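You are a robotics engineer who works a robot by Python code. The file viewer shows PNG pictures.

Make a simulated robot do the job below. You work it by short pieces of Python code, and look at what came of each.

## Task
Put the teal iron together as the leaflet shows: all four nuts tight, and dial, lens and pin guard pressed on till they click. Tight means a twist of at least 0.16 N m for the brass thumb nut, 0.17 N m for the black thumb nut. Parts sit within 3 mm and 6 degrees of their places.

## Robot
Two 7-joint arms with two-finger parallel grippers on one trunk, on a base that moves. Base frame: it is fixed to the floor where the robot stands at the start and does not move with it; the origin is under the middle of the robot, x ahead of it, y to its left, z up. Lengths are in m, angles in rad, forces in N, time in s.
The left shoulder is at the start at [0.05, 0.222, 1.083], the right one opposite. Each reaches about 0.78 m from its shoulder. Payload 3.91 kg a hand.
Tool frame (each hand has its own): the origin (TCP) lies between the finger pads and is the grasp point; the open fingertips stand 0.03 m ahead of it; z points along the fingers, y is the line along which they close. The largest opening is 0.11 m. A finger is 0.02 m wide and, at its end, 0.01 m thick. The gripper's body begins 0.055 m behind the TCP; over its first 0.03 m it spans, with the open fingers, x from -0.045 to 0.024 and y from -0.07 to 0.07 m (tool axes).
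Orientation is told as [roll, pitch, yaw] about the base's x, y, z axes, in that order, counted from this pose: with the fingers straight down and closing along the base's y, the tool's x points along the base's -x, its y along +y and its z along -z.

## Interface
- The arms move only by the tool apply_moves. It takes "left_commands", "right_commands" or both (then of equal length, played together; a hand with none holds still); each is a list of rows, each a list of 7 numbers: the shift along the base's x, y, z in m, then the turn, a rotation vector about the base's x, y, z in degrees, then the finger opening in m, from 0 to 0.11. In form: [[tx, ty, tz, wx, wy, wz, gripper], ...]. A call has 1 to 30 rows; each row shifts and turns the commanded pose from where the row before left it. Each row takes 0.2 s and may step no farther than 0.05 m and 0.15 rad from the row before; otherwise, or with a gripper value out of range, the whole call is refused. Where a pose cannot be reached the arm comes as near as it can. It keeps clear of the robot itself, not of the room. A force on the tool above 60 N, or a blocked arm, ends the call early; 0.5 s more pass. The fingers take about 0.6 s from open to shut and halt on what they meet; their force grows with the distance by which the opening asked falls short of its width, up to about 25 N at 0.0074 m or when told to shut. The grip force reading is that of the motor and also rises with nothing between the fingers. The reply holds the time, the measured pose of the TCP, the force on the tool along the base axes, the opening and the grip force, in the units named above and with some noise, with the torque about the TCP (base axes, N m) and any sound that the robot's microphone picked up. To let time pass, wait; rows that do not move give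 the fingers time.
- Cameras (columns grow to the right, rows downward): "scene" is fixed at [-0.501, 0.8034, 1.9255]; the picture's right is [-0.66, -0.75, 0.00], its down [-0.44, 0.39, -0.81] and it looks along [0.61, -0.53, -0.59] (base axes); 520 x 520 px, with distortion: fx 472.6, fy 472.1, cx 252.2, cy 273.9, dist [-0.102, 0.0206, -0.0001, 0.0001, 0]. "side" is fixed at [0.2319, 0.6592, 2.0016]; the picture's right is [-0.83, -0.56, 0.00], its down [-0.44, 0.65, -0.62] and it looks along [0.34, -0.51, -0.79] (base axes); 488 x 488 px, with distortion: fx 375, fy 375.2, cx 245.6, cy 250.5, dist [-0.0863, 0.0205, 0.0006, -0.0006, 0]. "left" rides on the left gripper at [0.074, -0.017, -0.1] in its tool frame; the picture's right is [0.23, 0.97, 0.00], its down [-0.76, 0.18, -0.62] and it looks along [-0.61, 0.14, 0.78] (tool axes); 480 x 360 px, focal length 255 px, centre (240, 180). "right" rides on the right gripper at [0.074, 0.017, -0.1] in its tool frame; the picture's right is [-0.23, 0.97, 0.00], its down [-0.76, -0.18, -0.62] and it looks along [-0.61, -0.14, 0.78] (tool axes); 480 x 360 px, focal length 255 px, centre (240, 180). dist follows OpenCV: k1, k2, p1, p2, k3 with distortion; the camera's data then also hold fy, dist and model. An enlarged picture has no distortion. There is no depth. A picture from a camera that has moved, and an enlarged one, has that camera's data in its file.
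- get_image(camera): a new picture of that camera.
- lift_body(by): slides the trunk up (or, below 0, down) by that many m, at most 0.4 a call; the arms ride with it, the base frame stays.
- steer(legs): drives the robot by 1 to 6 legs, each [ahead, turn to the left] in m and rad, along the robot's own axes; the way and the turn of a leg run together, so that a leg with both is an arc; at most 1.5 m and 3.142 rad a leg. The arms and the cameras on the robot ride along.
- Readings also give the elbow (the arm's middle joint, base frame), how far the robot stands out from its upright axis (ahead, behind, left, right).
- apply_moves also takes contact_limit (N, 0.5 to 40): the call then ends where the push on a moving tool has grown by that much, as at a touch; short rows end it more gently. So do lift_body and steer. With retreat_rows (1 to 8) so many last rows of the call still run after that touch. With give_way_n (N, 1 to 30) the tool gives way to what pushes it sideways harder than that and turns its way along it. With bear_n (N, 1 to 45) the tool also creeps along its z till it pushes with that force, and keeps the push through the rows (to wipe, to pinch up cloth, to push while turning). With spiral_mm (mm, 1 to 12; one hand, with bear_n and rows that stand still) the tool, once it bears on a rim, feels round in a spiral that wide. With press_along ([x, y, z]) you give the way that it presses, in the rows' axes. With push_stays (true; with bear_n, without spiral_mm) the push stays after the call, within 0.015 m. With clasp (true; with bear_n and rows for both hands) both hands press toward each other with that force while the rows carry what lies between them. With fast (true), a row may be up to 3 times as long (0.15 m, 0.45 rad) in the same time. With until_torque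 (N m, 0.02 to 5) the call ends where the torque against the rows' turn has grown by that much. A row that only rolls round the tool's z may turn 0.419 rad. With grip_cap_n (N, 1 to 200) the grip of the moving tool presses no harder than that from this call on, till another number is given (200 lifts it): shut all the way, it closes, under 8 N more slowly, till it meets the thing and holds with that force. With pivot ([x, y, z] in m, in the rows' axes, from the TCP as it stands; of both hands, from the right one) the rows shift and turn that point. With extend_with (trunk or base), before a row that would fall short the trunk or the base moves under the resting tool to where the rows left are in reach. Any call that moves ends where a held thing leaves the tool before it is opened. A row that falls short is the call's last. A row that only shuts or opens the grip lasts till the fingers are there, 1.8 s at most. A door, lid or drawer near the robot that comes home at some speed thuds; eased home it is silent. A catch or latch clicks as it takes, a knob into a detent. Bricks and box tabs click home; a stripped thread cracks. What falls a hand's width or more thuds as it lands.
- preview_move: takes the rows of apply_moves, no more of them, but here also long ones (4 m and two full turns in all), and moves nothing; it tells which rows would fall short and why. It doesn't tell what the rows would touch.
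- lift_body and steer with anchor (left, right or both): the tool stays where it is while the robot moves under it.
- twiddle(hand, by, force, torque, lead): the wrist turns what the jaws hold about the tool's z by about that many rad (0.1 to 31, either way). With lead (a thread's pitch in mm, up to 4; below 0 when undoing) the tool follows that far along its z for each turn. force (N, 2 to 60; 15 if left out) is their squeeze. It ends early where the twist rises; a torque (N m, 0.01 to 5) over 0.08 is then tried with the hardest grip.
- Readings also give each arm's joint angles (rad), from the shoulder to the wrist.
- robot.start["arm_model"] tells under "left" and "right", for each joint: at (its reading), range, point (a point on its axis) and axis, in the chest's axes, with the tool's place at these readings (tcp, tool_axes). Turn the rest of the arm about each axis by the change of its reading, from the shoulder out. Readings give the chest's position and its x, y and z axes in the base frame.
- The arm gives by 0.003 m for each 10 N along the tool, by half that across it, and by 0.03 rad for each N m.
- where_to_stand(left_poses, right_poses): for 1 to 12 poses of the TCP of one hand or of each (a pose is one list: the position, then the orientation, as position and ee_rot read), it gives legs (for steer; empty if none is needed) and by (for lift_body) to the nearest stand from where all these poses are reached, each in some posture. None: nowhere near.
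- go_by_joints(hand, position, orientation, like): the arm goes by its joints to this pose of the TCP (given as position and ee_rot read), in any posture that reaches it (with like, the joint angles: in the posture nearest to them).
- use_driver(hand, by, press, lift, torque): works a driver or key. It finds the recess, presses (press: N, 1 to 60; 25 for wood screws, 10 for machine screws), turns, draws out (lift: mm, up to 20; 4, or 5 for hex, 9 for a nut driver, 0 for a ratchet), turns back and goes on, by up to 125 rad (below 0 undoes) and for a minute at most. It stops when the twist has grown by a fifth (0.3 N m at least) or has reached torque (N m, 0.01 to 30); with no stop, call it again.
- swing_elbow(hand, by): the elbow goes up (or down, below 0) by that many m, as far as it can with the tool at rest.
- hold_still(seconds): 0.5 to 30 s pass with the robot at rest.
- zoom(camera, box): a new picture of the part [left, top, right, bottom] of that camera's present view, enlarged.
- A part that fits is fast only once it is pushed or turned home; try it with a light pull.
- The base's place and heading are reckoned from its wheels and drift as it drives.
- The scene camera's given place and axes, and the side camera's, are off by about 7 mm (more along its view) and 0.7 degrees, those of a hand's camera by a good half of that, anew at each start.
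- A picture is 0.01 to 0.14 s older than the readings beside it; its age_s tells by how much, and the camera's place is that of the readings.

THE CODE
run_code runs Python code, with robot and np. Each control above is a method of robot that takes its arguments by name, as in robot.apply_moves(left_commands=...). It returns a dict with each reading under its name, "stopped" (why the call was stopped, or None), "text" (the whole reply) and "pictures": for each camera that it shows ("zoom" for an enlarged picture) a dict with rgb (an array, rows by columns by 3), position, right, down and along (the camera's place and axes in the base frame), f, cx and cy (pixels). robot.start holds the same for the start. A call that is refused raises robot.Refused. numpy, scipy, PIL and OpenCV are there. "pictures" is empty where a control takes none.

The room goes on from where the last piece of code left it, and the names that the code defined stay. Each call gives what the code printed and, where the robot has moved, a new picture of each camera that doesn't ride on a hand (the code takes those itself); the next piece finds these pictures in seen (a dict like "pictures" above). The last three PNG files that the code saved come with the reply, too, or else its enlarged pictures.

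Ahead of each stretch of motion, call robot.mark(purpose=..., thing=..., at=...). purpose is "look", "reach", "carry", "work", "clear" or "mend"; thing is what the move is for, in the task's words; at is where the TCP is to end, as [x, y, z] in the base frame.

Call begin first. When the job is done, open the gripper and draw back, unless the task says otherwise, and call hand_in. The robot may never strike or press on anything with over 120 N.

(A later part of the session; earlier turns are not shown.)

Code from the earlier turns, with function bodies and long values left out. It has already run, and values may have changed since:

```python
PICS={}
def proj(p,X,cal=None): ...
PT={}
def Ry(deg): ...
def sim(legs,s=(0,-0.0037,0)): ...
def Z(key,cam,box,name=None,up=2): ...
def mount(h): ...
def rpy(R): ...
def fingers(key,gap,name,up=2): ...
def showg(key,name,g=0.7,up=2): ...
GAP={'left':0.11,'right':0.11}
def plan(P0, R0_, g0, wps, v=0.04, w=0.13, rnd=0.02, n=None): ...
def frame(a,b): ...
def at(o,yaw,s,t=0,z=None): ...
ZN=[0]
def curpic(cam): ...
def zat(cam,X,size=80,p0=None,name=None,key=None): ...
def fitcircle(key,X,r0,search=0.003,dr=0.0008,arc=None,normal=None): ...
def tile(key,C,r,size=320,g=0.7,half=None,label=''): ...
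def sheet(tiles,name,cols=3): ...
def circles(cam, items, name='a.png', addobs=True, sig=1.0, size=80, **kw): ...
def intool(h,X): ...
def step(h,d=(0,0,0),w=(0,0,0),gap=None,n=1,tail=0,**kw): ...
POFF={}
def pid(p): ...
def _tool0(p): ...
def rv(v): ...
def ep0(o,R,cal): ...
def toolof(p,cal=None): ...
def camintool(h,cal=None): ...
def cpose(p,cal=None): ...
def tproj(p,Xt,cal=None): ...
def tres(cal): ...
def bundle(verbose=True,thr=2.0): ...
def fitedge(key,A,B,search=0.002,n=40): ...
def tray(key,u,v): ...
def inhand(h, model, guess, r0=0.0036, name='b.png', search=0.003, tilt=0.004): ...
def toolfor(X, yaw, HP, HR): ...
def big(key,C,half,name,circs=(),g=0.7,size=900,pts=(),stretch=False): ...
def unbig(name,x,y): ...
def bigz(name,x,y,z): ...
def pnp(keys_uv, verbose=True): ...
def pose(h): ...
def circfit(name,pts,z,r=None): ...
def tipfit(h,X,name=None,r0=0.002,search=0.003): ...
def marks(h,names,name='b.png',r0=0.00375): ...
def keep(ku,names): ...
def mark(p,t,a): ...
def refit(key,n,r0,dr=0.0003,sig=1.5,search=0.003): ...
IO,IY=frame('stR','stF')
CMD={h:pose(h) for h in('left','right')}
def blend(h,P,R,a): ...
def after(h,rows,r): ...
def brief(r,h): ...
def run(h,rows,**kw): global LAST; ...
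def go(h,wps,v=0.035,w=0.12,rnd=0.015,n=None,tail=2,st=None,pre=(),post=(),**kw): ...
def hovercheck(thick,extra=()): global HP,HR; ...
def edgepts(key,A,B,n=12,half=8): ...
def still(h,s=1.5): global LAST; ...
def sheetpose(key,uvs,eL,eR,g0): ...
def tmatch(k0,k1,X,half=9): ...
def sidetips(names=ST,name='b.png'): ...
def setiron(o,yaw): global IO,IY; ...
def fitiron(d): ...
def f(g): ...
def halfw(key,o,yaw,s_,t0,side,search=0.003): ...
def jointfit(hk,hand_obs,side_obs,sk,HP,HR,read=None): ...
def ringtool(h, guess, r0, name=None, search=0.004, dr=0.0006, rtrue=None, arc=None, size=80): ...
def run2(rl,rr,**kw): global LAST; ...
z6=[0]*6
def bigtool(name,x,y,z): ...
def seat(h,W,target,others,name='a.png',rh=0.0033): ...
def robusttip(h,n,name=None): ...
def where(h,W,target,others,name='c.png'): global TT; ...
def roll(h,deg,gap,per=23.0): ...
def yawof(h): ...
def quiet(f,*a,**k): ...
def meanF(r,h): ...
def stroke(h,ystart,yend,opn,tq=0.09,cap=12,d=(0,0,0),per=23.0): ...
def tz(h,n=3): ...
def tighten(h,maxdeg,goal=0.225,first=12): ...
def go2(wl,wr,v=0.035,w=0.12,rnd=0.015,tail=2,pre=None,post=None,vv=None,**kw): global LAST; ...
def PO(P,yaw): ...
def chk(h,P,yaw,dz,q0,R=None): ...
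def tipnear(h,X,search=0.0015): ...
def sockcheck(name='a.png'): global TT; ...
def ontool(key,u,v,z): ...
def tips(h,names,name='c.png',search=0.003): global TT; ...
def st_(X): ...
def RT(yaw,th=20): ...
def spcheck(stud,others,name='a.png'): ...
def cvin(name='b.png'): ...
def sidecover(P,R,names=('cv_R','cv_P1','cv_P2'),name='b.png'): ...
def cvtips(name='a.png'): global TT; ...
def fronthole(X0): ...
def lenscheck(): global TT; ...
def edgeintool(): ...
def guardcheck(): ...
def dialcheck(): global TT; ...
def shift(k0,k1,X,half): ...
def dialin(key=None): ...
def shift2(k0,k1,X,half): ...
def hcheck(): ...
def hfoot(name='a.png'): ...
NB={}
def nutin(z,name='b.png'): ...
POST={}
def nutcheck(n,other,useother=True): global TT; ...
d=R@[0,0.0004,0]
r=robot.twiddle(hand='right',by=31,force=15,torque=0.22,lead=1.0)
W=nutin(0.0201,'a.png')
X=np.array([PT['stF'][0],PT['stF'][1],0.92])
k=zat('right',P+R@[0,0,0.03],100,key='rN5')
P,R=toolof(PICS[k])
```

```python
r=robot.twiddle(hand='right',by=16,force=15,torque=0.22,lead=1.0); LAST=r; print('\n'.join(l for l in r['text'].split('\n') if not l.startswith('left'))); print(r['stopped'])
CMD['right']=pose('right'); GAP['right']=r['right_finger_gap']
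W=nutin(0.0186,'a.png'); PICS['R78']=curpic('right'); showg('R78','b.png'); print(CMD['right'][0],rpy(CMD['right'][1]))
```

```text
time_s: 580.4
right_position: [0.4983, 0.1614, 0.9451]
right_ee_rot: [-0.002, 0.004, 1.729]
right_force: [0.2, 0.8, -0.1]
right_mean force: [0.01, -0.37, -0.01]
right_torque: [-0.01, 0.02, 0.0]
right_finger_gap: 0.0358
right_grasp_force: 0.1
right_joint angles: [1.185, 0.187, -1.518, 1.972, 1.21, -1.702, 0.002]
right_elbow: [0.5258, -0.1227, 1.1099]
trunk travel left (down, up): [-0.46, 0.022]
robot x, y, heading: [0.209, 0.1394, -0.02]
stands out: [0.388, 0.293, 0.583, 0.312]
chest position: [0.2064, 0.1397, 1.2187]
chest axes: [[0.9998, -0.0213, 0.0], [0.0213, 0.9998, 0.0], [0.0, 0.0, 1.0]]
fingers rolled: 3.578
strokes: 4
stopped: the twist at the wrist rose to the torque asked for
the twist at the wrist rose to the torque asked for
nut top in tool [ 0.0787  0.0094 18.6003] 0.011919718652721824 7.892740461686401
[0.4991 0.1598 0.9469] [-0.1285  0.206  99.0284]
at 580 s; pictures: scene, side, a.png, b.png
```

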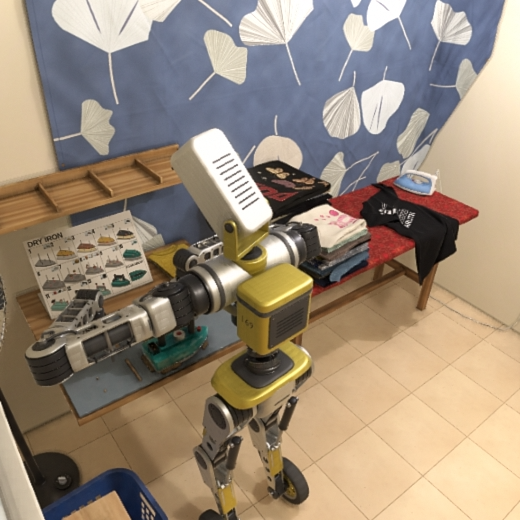

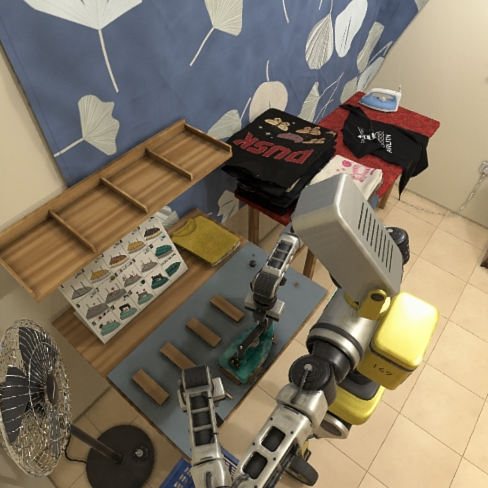

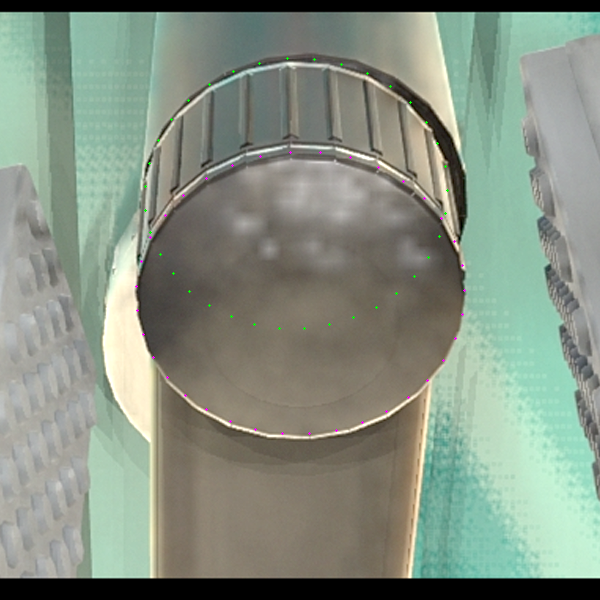

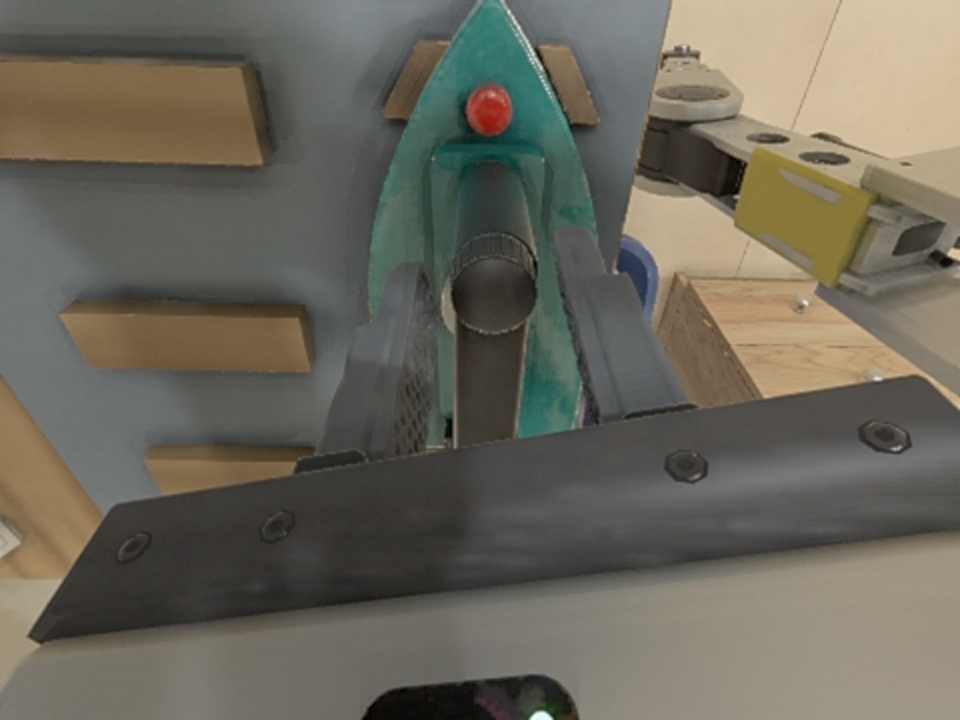

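```python
def verify(h='right',goal=0.205,maxdeg=40):
    r=quiet(run,h,[z6+[0.0]],grip_cap_n=200); print('gap',r[h+'_finger_gap'],r[h+'_torque'],r[h+'_force'])
    tot=0; ts=[]
    while tot<maxdeg:
        r=quiet(run,h,roll(h,3,0.0,3)); tot+=3; ts.append(r[h+'_torque'][2]); print(tot,'yaw %.1f'%rpy(pose(h)[1])[2],r[h+'_torque'],r[h+'_force'],r[h+'_finger_gap'],r['stopped'] or '',[l for l in r['text'].split('\n') if 'heard' in l])
        if (len(ts)>1 and np.mean(ts[-2:])>goal) or ts[-1]>0.29: break
    return ts
ts=verify()
```

```text
gap 0.0229 [-0.02, -0.02, -0.03] [0.0, -0.8, -0.6]
3 yaw 96.5 [0.04, 0.02, 0.22] [0.0, -0.4, 0.5] 0.0232  []
6 yaw 93.3 [0.02, -0.01, 0.22] [0.1, -0.3, -0.7] 0.0232  []
at 582 s; pictures: scene, side
```

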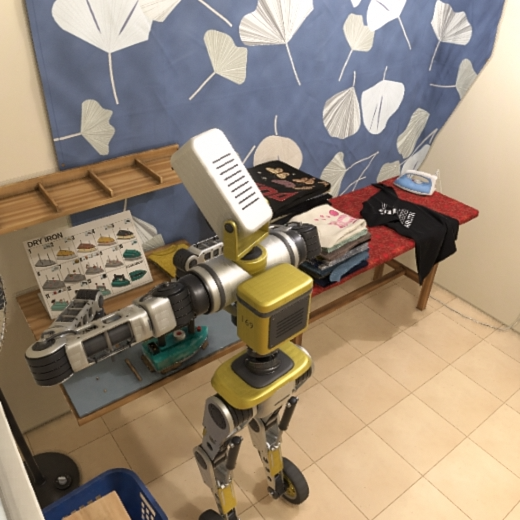

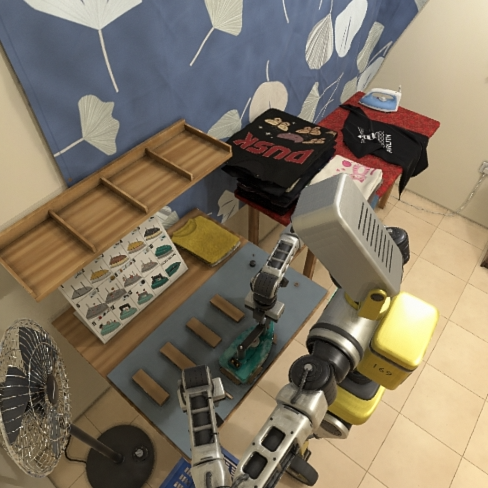

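```python
k=zat('side',[0.70,-0.093,0.80],81,key='sN2'); C,r_,s=fitcircle('sN2',[0.701,-0.0935,0.807],0.012,search=0.005,dr=0.0002); print(C,r_,s); NB['B']=C
Pr=CMD['right'][0]; Hn=np.array([C[0]-0.001,C[1],0.858])
mark('reach','black thumb nut',[Hn[0],Hn[1],0.826])
r=go('right',[(Pr+[0,0,0.025],None,0.036),([0.56,0.08,0.975],Ry(103),0.036),(Hn+[-0.012,0.015,0.04],Ry(128),0.036),(Hn,Ry(130),0.036)],v=0.036,w=0.13,rnd=0.01,pre=[z6+[0.036]])
k=zat('right',NB['B'],90,key='rN'); P,R=toolof(PICS[k])
Ct,rt,s=fitcircle('rN',NB['B'],0.012,search=0.004,dr=0.0002); print(Ct,rt,s,P)
big(k,NB['B']-[0,0,0.005],0.022,'b.png',[(Ct,rt),(Ct-[0,0,0.015],rt)],size=600,stretch=True)
k=zat('side',[0.505,0.22,0.86],81,key='sI7'); showg('sI7','c.png',0.7)
C_,r_,s=fitcircle('sI7',PT['stR'],0.0021,search=0.003,dr=0.0001); C2,r2,s2=fitcircle('sI7',[C_[0],C_[1],0.9125],0.013,search=0.002,dr=0.0002); print('stR',st_(C_),'post',st_(C2),r2,s2)
C3,r3,s3=fitcircle('sI7',at(IO,IY,0.11,0,0.928),0.012,search=0.003,dr=0.0002); print('front nut',st_(C3),r3,s3)
sheet([tile('sI7',C_,r_),tile('sI7',C2,r2),tile('sI7',C3,r3)],'a.png',3)
```

```text
[ 0.7006 -0.0923  0.807 ] 0.0117 7.250916600329414
right t 585.6 P [ 0.6982 -0.0913  0.8577] rpy [  0.02  -0.13 129.8 ] read [0.6983, -0.0918, 0.8572] F [-0.3, 0.5, 0.6] T [0.02, 0.06, -0.01] gap 0.0361 0.1 stopped: None
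   true-cmd mm [-1.5  1.  -0.3] [ 0.09  0.09 -0.2 ]
[ 0.7   -0.091  0.807] 0.011821246479342557 5.594931711690334 [ 0.6982 -0.0913  0.8577]
stR [-0.14  0.42] post [0.14 1.02] 0.012978254946452387 4.785198657861027
front nut [109.78   0.22] 0.011970811917373168 6.243808174394862
at 586 s; pictures: scene, side, b.png, c.png, a.png
```

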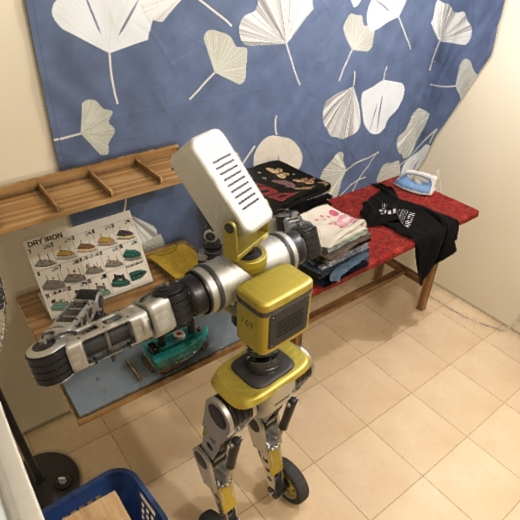

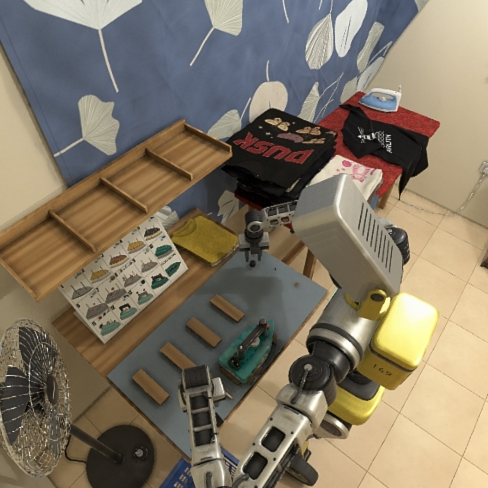

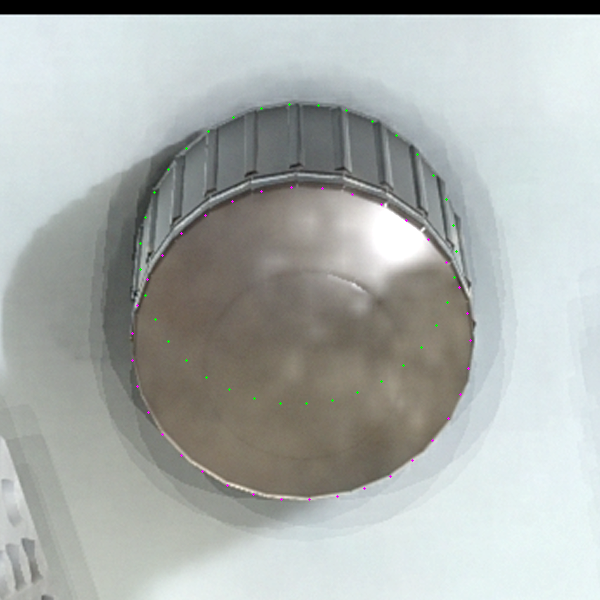

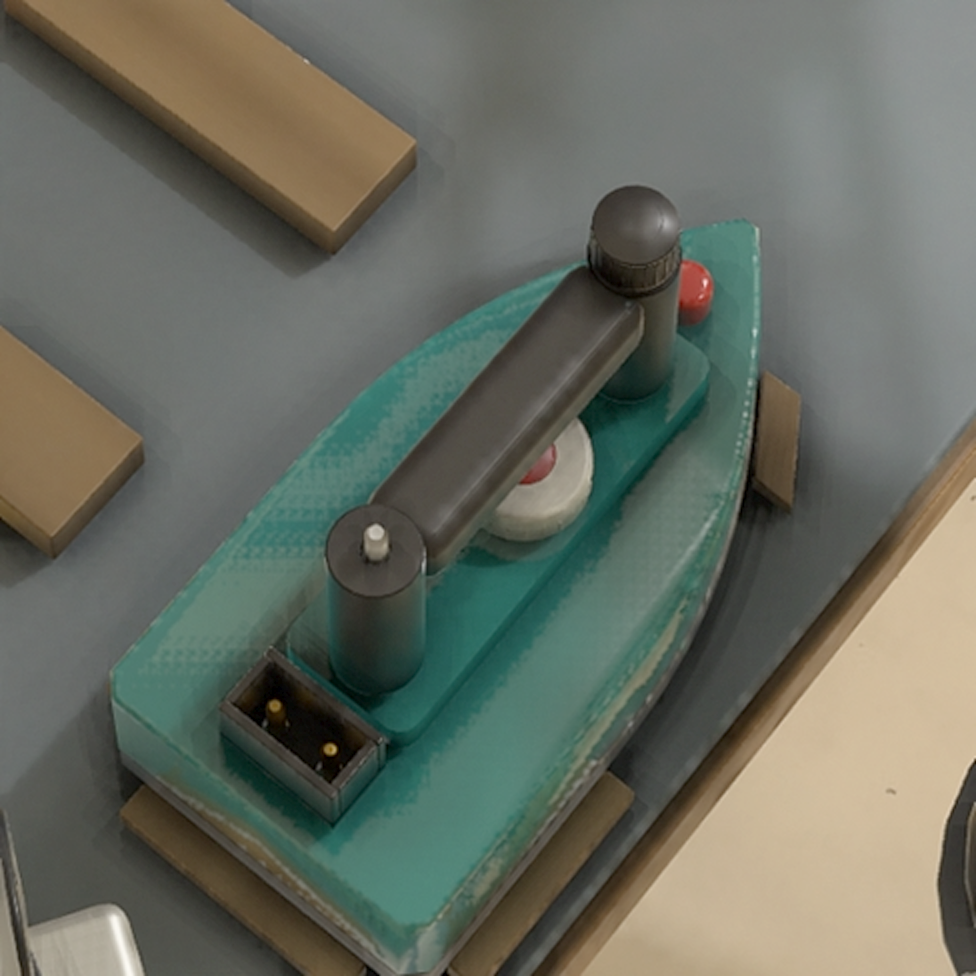

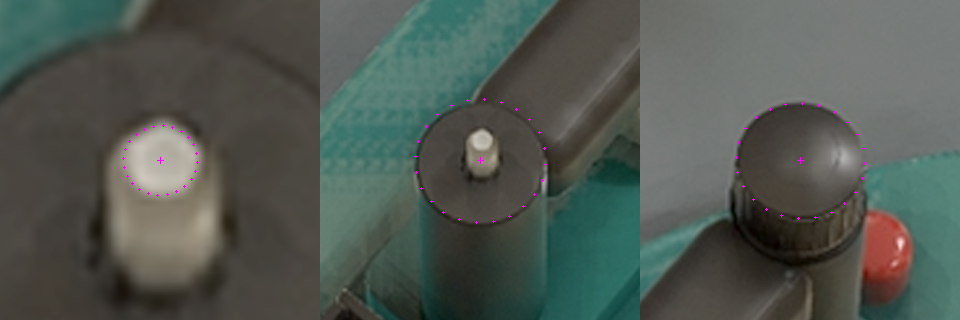

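```python
STR=C_.copy(); NUTF=C3.copy(); POSTR=(C2+C_)/2; POSTR[2]=0.9127
Pp,_=toolof(PICS['rN']); CMD['right']=(np.array([Pp[0],Pp[1],0.8576]),CMD['right'][1])
G=np.array([Ct[0],Ct[1],0.8262])-Ry(130)@[0.0005,0,0]
r=go('right',[(G+[0,0,0.016],Ry(130),0.036),(G,Ry(130),0.036)],v=0.009,post=[z6+[0.028],z6+[0.0],z6+[0.0]],tail=1,grip_cap_n=15)
P,R=pose('right'); zt=(P[2]+r['right_position'][2])/2-0.807; W=nutin(zt); KW=W+[-0.0001,0,0.015]
Rk=rv([0,0,np.radians(45)])@R
Tk=STR+[-0.0018,0.0005,0.0035]-Rk@KW; print(Tk)
Pr=CMD['right'][0]
mark('carry','black thumb nut',Tk-[0,0,0.01])
r=go('right',[(Pr+[0,0,0.05],None,0),([0.575,0.17,0.975],rv([0,0,np.radians(35)])@R,0),(Tk+[0.003,-0.002,0.014],Rk,0),(Tk+[0,0,0.003],None,0)],v=0.036,rnd=0.01,tail=0,post=[[0,0,-0.0015,0,0,0,0]]*2+[z6+[0]]*3)
def nutcheck2():
    P,R=pose('right'); k1=zat('right',NUTF,90); C,r_,s=fitcircle(k1,NUTF,0.012,search=0.004,dr=0.0001); t1=tile(k1,C,r_); ob=[(k1,*proj(PICS[k1],C)[0],NUTF,3.0)]
    P,R=pnp(ob,False); k=zat('right',POSTR+[0,0,0.01],100); a0=np.degrees(np.arctan2(R[1,0],R[0,0]))
    C,r_,s=fitcircle(k,POSTR,0.0129,search=0.0015,dr=0.00005,arc=(a0-70,a0+70)); print('post seen - model',np.round((C-POSTR)*1000,2),round(s,1))
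    big(k,POSTR+[0,0,0.012],0.026,'a.png',[(C,r_),(P+R@KW,0.012)],size=700,stretch=True); sheet([t1],'c.png',1)
    e1=P+R@KW-STR
    P,R=pnp(ob+[(k,*proj(PICS[k],C)[0],POSTR,2.5)]); e=P+R@KW-STR; print('nut - stud: by front nut',np.round(e1*1000,2),'with post',np.round(e*1000,2),np.round(rpy(R),2)); return e
e=nutcheck2()
```

```text
right t 588.1 P [ 0.6997 -0.0912  0.8273] rpy [  0.03  -0.03 129.72] read [0.7008, -0.0921, 0.8279] F [0.3, 0.2, 1.1] T [0.0, 0.01, 0.0] gap 0.0231 14.1 stopped: None
   true-cmd mm [-0.  -0.6  1.1] [ 0.    0.04 -0.28]
nut top in tool [ 0.3342  0.0776 20.6141] 0.011902670939471324 6.275648169326374
[0.5084 0.2713 0.9624]
right t 592.4 P [0.5089 0.2715 0.9624] rpy [  0.18   0.08 174.13] read [0.5105, 0.2721, 0.9616] F [-0.2, -0.1, -0.8] T [-0.04, -0.01, 0.01] gap 0.023 15.3 stopped: None
   true-cmd mm [0.4 0.2 0. ] [-0.16 -0.09 -0.59]
post seen - model [-0.65  0.64  0.  ] 6.6
pose offset [ 1.56 -0.38 -1.35  0.33 -0.63  0.23] res [-0.4 -0.3  0.4 -1.1]
nut - stud: by front nut [0.18 0.55 2.68] with post [0.26 0.22 2.19] [  0.15   0.11 174.14]
at 592 s; pictures: scene, side, b.png, a.png, c.png
```

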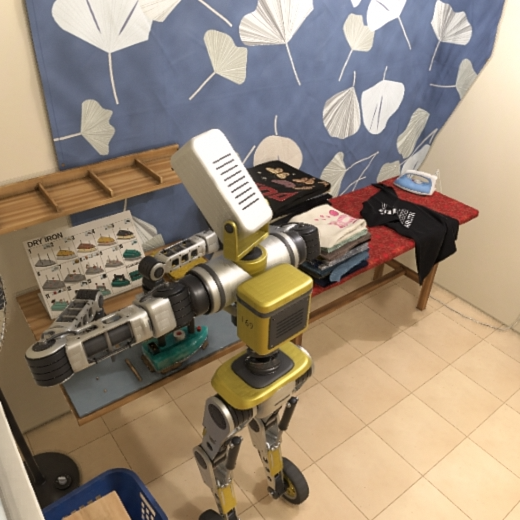

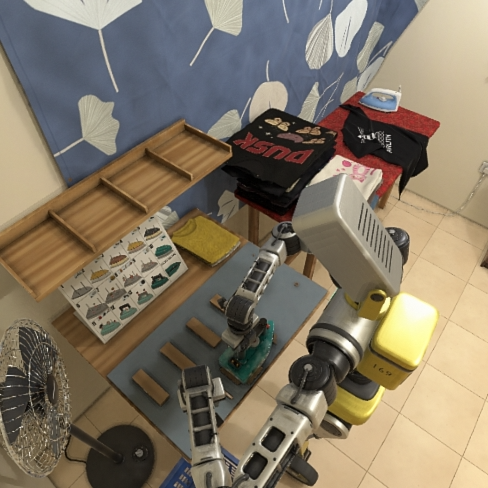

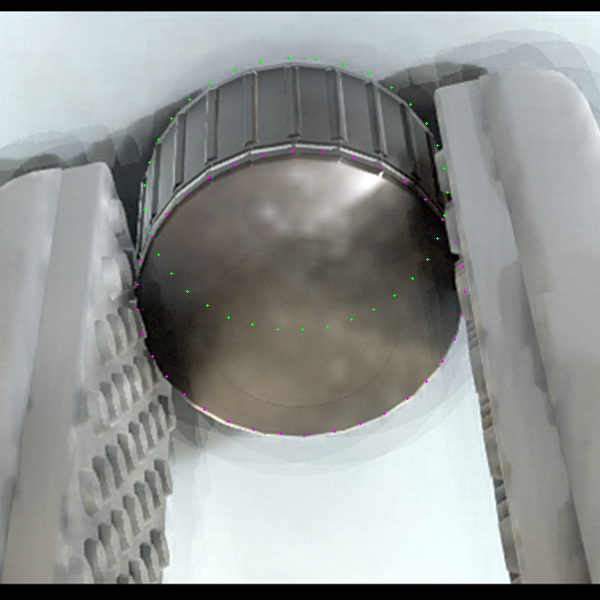

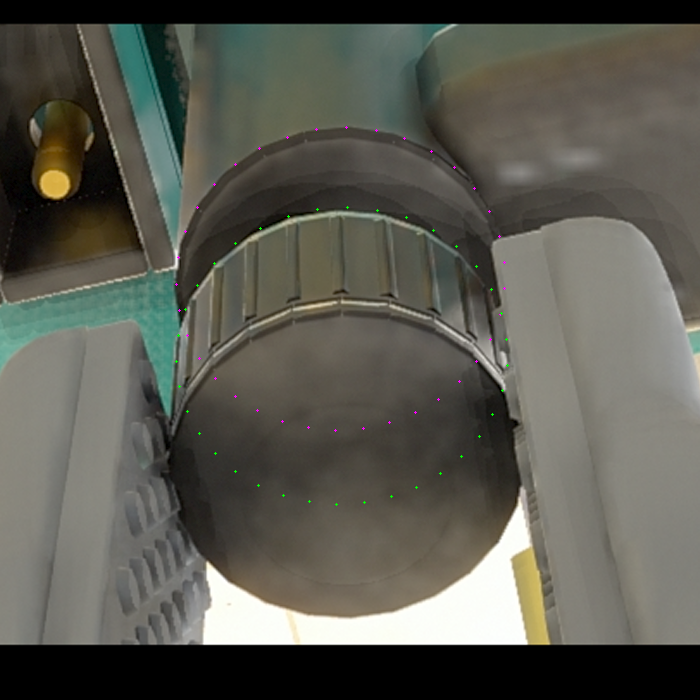

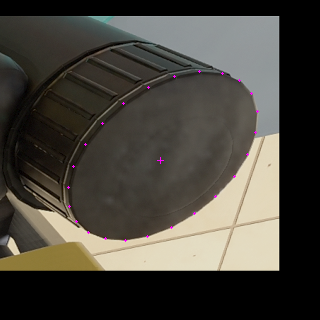

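```python
r=run('right',[[-0.0001,-0.0002,-0.001,0,0,0,0]]+[[0,0,-0.0015,0,0,0,0]]*8,contact_limit=3)
P,R=pose('right'); print('nut bottom z',(P+R@KW)[2], r['right_position'][2]-KW[2])
W=nutin(0.0206,'a.png')
```

```text
right t 594.0 P [0.5093 0.2719 0.9584] rpy [  0.14   0.01 174.22] read [0.5116, 0.271, 0.9587] F [0.2, 0.3, -0.8] T [0.0, 0.0, 0.04] gap 0.023 14.4 stopped: stopped in row 6 (right hand): the force on the tool changed by as much as was asked; the commanded pose now lies on the row's line, as far along as the tool got
nut bottom z 0.9228268530282996 0.9230858753033356
nut top in tool [ 0.2129  0.0108 20.6001] 0.011924079306688044 9.65778515299915
at 594 s; pictures: scene, side, a.png
```

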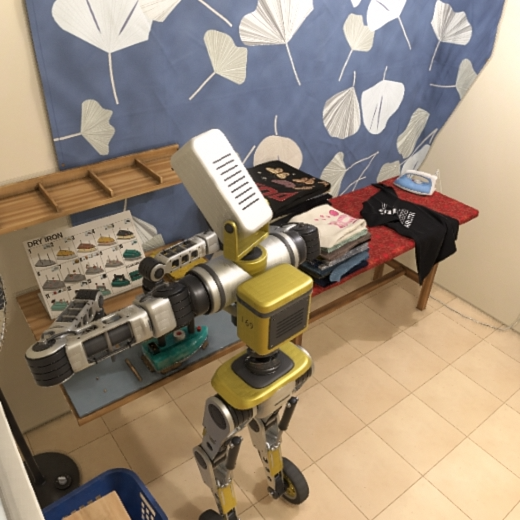

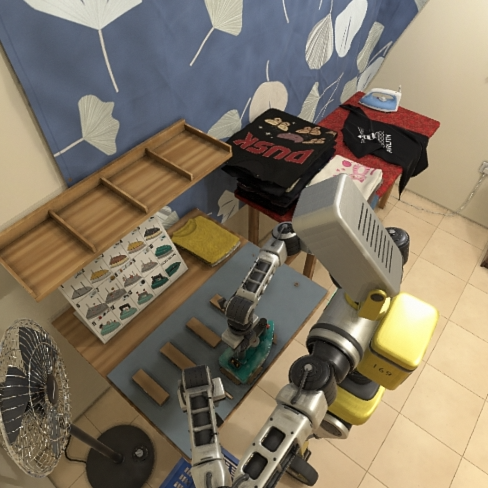

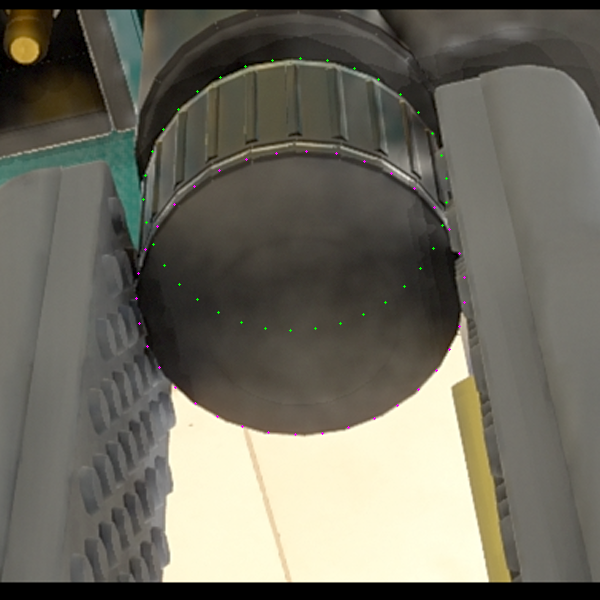

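```python
e=nutcheck2()
print(st_(STR),st_(POSTR))
# post against the stud, refit from the earlier side picture
for r0 in (0.0125,0.013):
    for z in (0.9122,0.9128):
        C2,r2,s2=fitcircle('sI7',[STR[0],STR[1],z],r0,search=0.0015,dr=0.00001); print(r0,z,st_(C2),round(s2,2))
big('sI7',np.array([STR[0],STR[1],0.915]),0.017,'b.png',[(STR,0.002),(POSTR,0.0129),([STR[0],STR[1],0.913],0.003)],size=800,stretch=True)
```

```text
post seen - model [-0.68  0.89  0.  ] 6.4
pose offset [ 1.21 -1.33 -0.83 -0.5  -0.45 -0.1 ] res [-0.   0.1  0.6 -1.2]
nut - stud: by front nut [ 0.33  0.21 -0.64] with post [ 0.32 -0.27 -1.3 ] [  0.17   0.04 174.21]
[-0.14  0.42] [0.   0.72]
0.0125 0.9122 [-0.51  1.32] 4.73
0.0125 0.9128 [-0.71  1.15] 4.73
0.013 0.9122 [0.24 1.11] 4.79
0.013 0.9128 [0.04 0.93] 4.79
at 594 s; pictures: a.png, c.png, b.png
```

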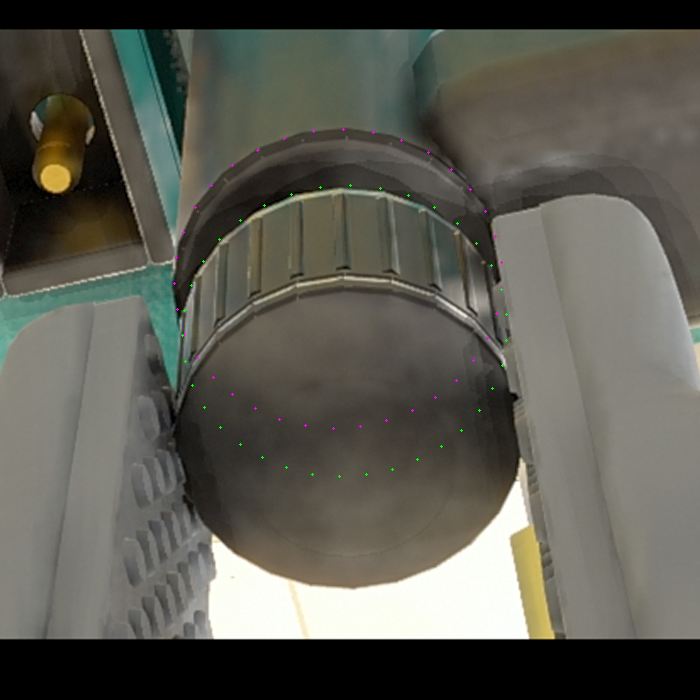

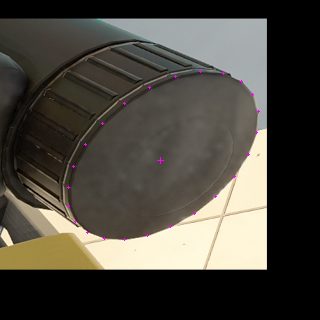

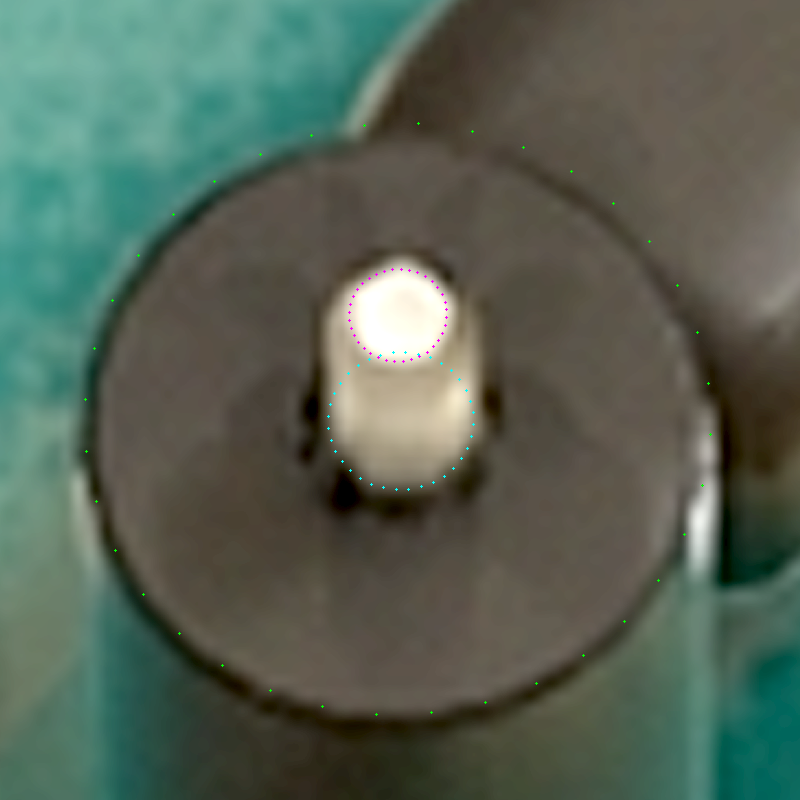

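```python
P,R=pose('right'); k=zat('right',P+R@[0.004,0,0.038],90); P,R=toolof(PICS[k]); a0=np.degrees(np.arctan2(R[1,0],R[0,0]))
Cn,rn,s=fitcircle(k,P+R@[0,0,0.0206],0.0119,search=0.001,dr=0.0001); Wn=(Cn-P)@R; print('nut top',Wn*1000,rn)
Cb,rb,s=fitcircle(k,P+R@[0,0,0.0356],0.0119,search=0.001,dr=0.00002,arc=(a0-65,a0+65)); print('nut foot',(Cb-P)@R*1000,rb)
for g in (0.010,0.011):
    Cp,rp,s=fitcircle(k,P+R@[0,0,0.0356+g],0.013,search=0.002,dr=0.00002,arc=(a0-70,a0+70)); print(g,'post',(Cp-P)@R*1000,rp,'nut-post',(Cb-Cp)*1000)
big(k,P+R@[0.004,0,0.038],0.018,'a.png',[(Cp,rp),(Cb,rb),(Cn,rn)],size=900,stretch=True)
k2=zat('side',STR,81); big(k2,STR,0.03,'b.png',[(STR,0.003),(STR,0.012),(POSTR,0.013)],size=700,stretch=True)
```

```text
nut top [ 0.2297  0.0102 20.6002] 0.011916566951381598
nut foot [ 0.1014 -0.0588 35.5999] 0.011900103410133507
0.01 post [-0.6876 -0.3297 45.5985] 0.01288 nut-post [ 0.7533 -0.3193 10.    ]
0.011 post [-1.1596 -0.4621 46.5978] 0.012930963877606031 nut-post [ 1.2091 -0.4957 10.9999]
at 594 s; pictures: a.png, b.png
```

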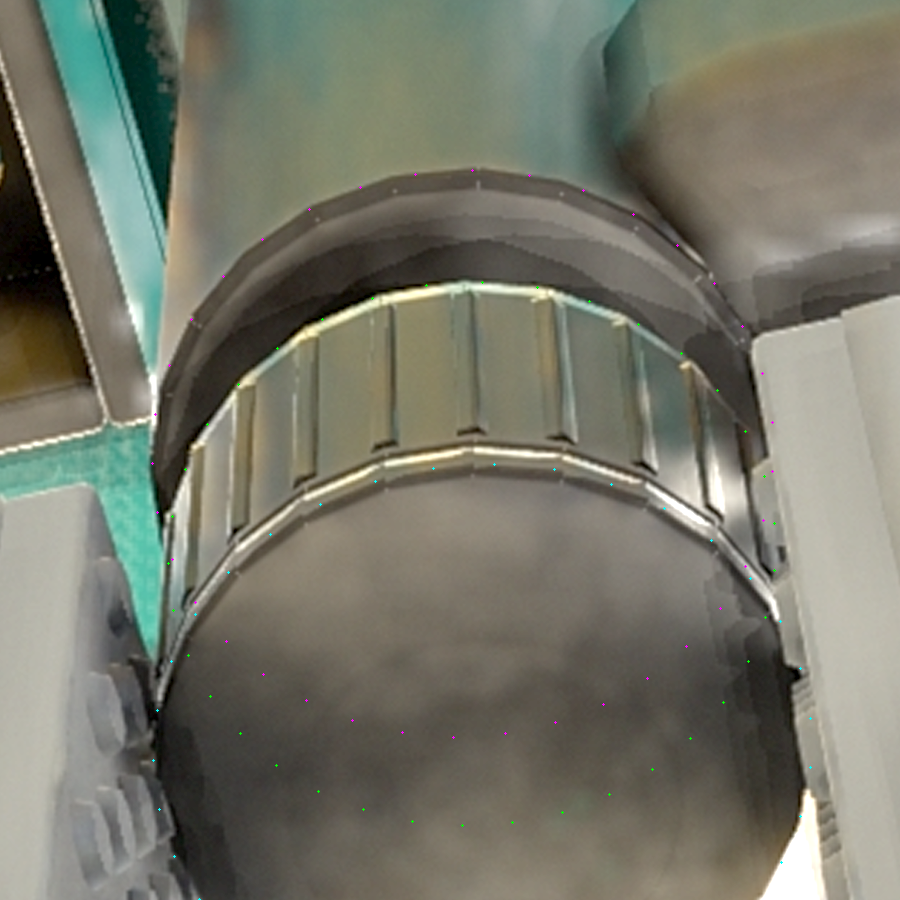

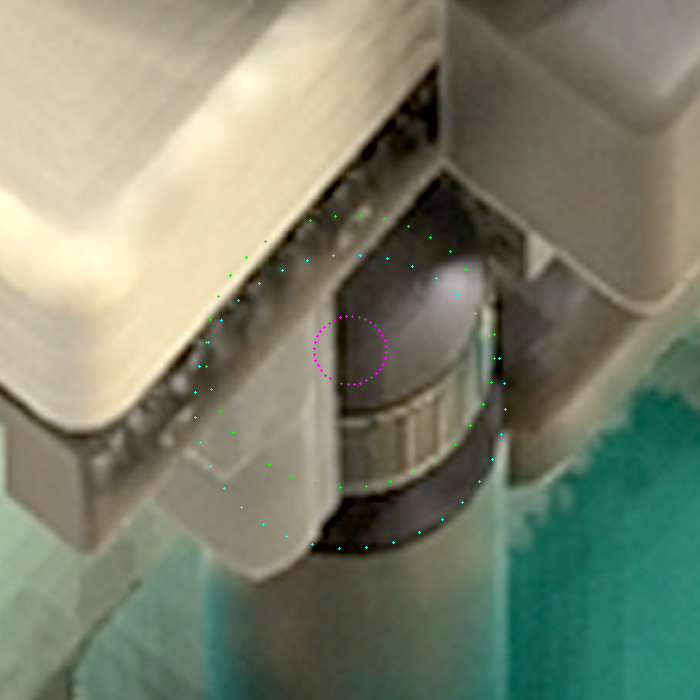

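```python
r=run('right',[[-0.0006,0.0001,0,0,0,0,0],z6+[0]]+[[0,0,-0.001,0,0,0,0]]*8,contact_limit=4.5)
P,R=pose('right'); print('nut bottom z',(P+R@KW)[2], r['right_position'][2]-KW[2])
W=nutin(0.0206,'a.png')
```

```text
right t 596.7 P [0.5081 0.2714 0.9538] rpy [  0.11   0.12 174.16] read [0.5092, 0.2708, 0.9535] F [0.1, -0.5, 0.5] T [0.01, 0.01, 0.0] gap 0.023 14.4 stopped: stopped in row 10 (right hand): the force on the tool changed by as much as was asked; the commanded pose now lies on the row's line, as far along as the tool got
nut bottom z 0.9181963600530472 0.9178858753033357
nut top in tool [ 0.358  -0.0294 20.6007] 0.011928698184639193 8.835401899035084
at 597 s; pictures: scene, side, a.png
```

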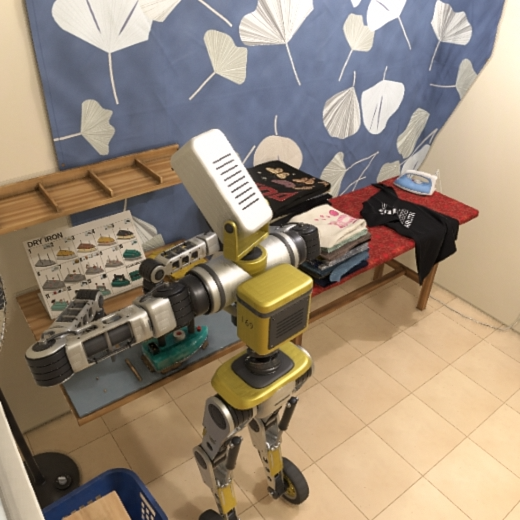

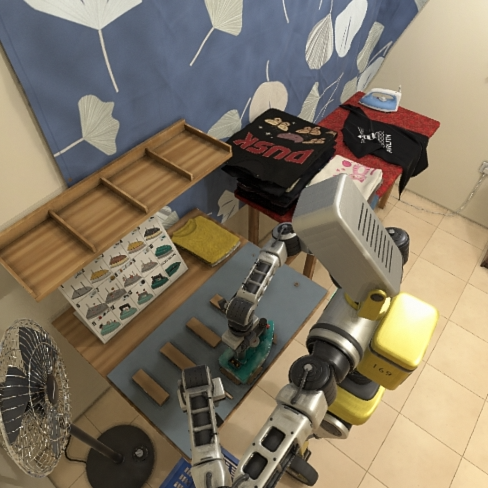

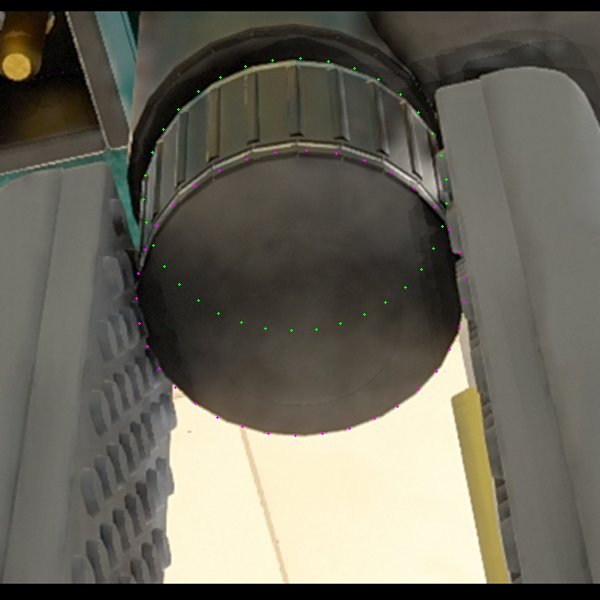

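```python
mark('work','black thumb nut',[0.510,0.271,0.947])
r=quiet(run,'right',[z6+[0.0]],grip_cap_n=200)
def tw(by):
    global LAST
    r=robot.twiddle(hand='right',by=by,force=15,torque=0.22,lead=1.0); LAST=r
    print('\n'.join(l for l in r['text'].split('\n') if not l.startswith(('left','trunk','robot x','stands','chest')))); CMD['right']=pose('right'); GAP['right']=r['right_finger_gap']; return r
r=tw(31)
W=nutin(0.0195,'a.png'); PICS['R79']=curpic('right'); showg('R79','b.png')
```

```text
time_s: 656.4
right_position: [0.5107, 0.2716, 0.9506]
right_ee_rot: [0.008, 0.002, 2.446]
right_force: [-0.3, -0.2, -0.5]
right_mean force: [0.01, -0.29, -0.13]
right_torque: [-0.01, 0.0, 0.04]
right_finger_gap: 0.0371
right_grasp_force: 0.0
right_joint angles: [1.396, -0.188, -1.684, 1.55, 1.405, -1.497, -0.712]
right_elbow: [0.5385, -0.012, 1.1676]
fingers rolled: 16.319
strokes: 6
nut top in tool [ 0.6134  0.1445 19.5029] 0.011804351493915649 9.154878697237649
at 656 s; pictures: scene, side, a.png, b.png
```

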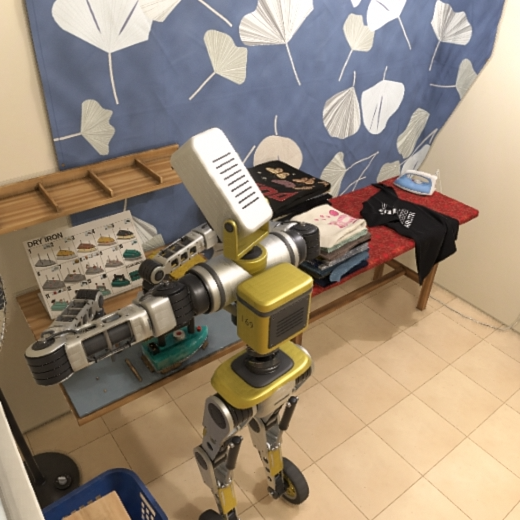

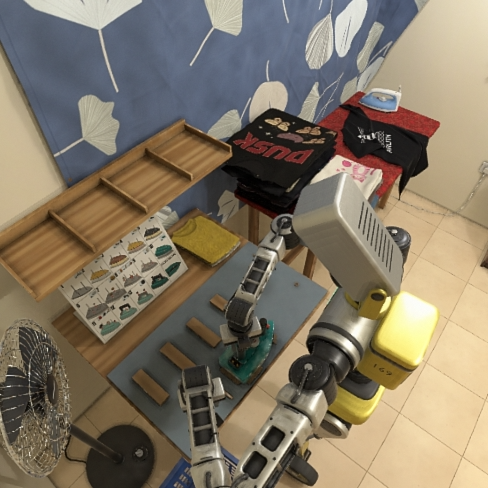

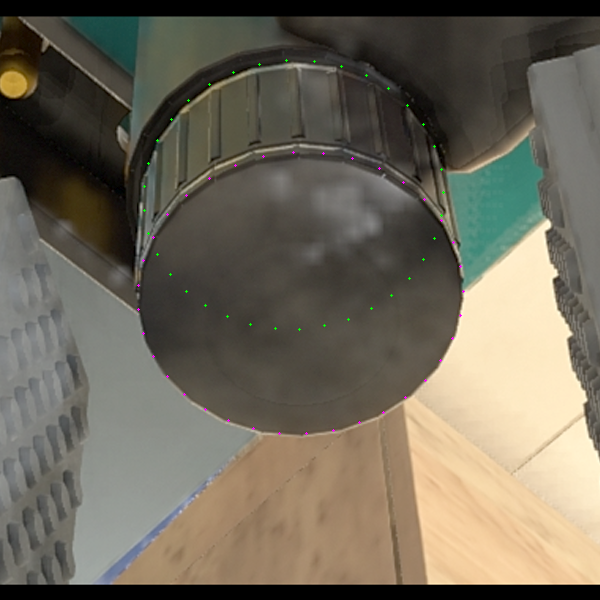

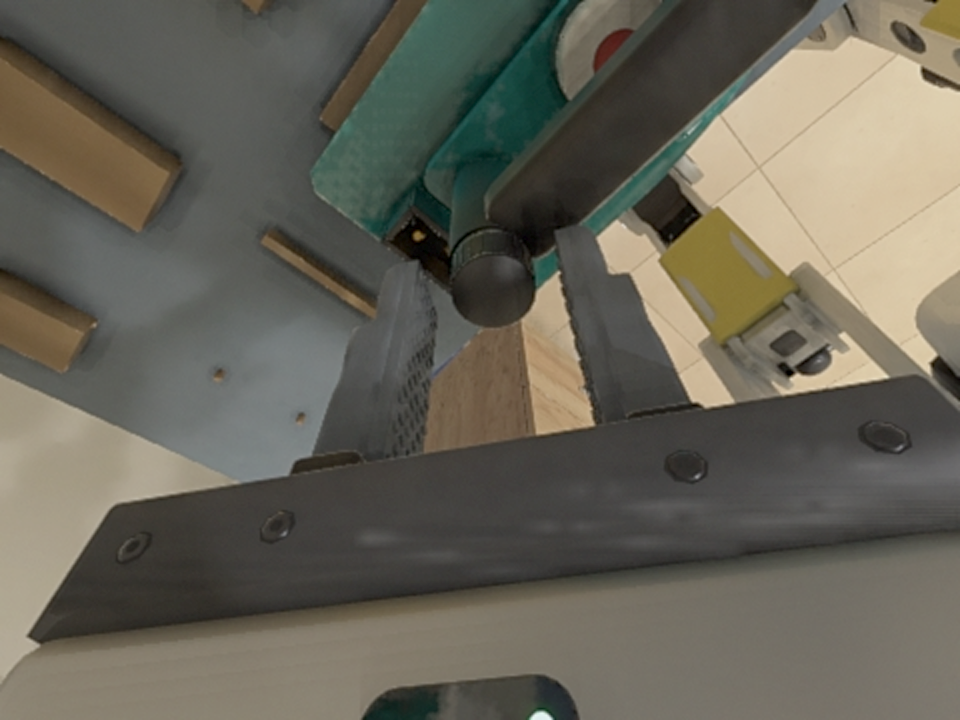

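```python
r=tw(20)
W=nutin(0.0195,'a.png'); PICS['R79']=curpic('right'); showg('R79','b.png')
```

```text
time_s: 701.0
right_position: [0.5095, 0.2717, 0.9482]
right_ee_rot: [-0.003, 0.006, 1.906]
right_force: [0.3, 0.0, -0.7]
right_mean force: [0.08, -0.13, 0.05]
right_torque: [0.04, 0.0, 0.02]
right_finger_gap: 0.0371
right_grasp_force: 0.0
right_joint angles: [1.295, -0.182, -1.6, 1.555, 1.297, -1.593, -0.19]
right_elbow: [0.5331, -0.0136, 1.138]
fingers rolled: 9.774
strokes: 6
stopped: the twist at the wrist rose to the torque asked for
nut top in tool [ 1.3952  0.1974 19.5085] 0.011811935123817459 8.211616426338399
at 701 s; pictures: scene, side, a.png, b.png
```

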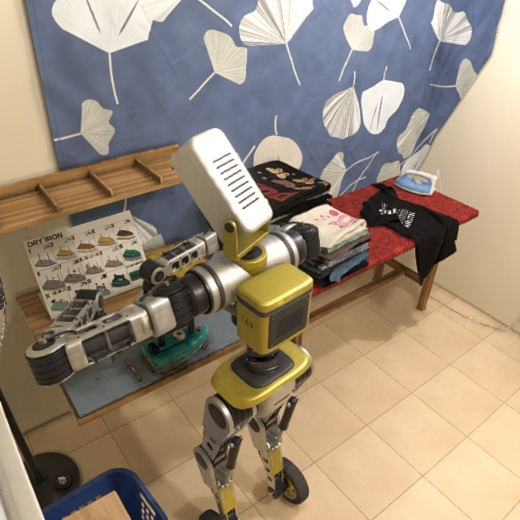

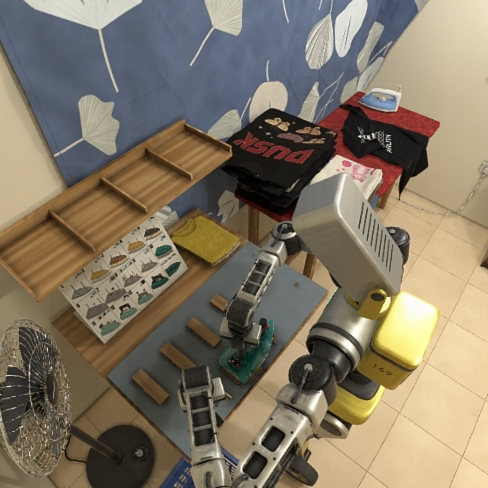

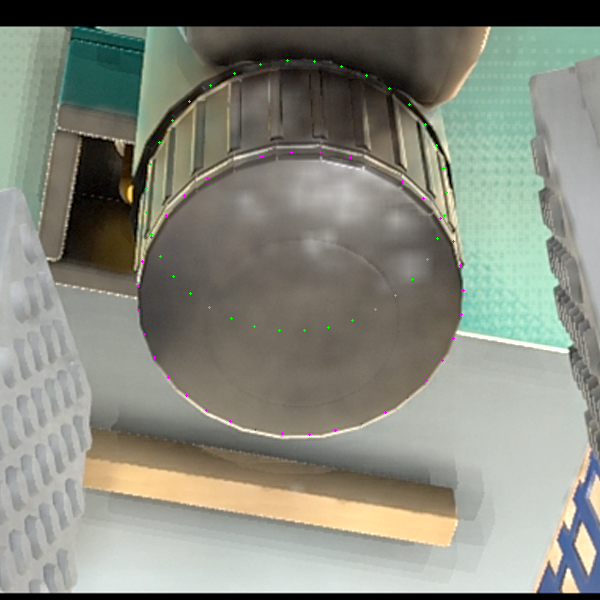

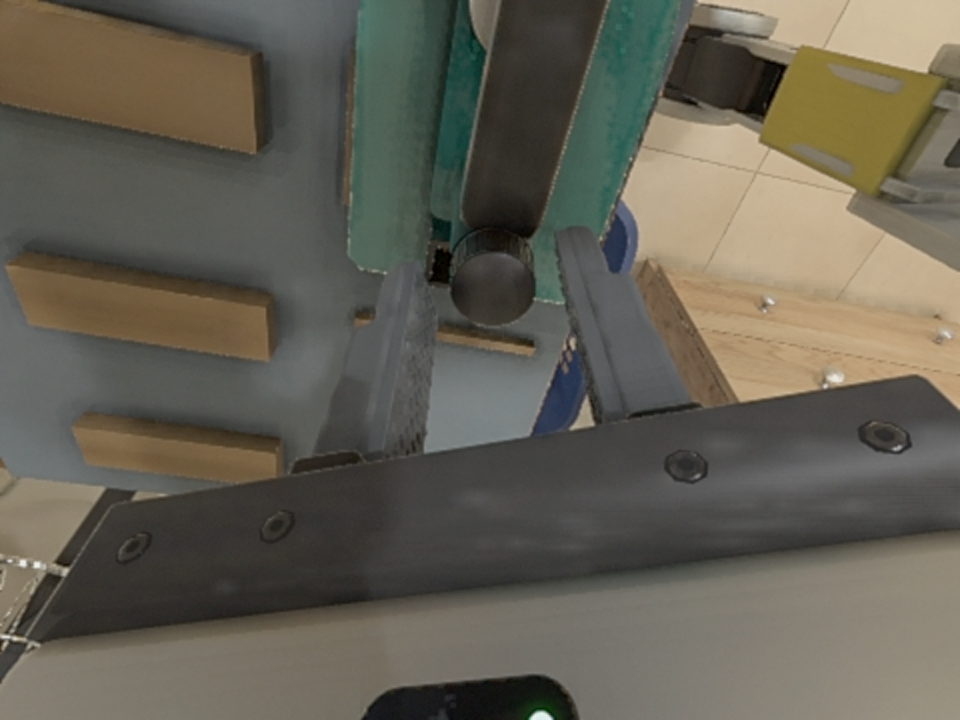

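```python
ts=verify()
```

```text
gap 0.0231 [0.07, -0.05, -0.04] [0.4, -1.1, -0.2]
3 yaw 106.6 [0.05, 0.01, 0.17] [-0.2, 1.0, 1.0] 0.0232  []
6 yaw 103.2 [0.0, -0.01, 0.14] [-0.2, 0.4, 1.7] 0.0232  []
9 yaw 100.1 [0.01, -0.04, 0.14] [1.2, 0.7, 0.8] 0.0232  []
12 yaw 97.4 [0.04, -0.01, 0.07] [-0.2, -1.6, -0.6] 0.0231  []
15 yaw 94.4 [0.03, -0.04, 0.06] [-0.2, -0.1, -2.3] 0.023  []
18 yaw 91.6 [-0.01, 0.0, 0.16] [0.1, -0.5, -2.6] 0.0229  []
21 yaw 88.2 [0.0, -0.02, 0.16] [-2.0, 0.5, -0.9] 0.0227  []
24 yaw 85.0 [-0.02, -0.05, 0.08] [-0.2, -1.5, 2.6] 0.0224  []
27 yaw 82.5 [-0.01, -0.02, 0.14] [0.3, 0.8, 2.9] 0.0224  []
30 yaw 79.4 [-0.01, 0.01, 0.19] [-0.3, 0.1, 2.7] 0.0225  []
33 yaw 76.7 [-0.01, 0.03, 0.2] [-2.4, -0.9, 0.9] 0.0229  []
36 yaw 73.5 [0.0, 0.0, 0.22] [0.2, 0.0, 0.3] 0.0229  []
at 709 s; pictures: scene, side
```

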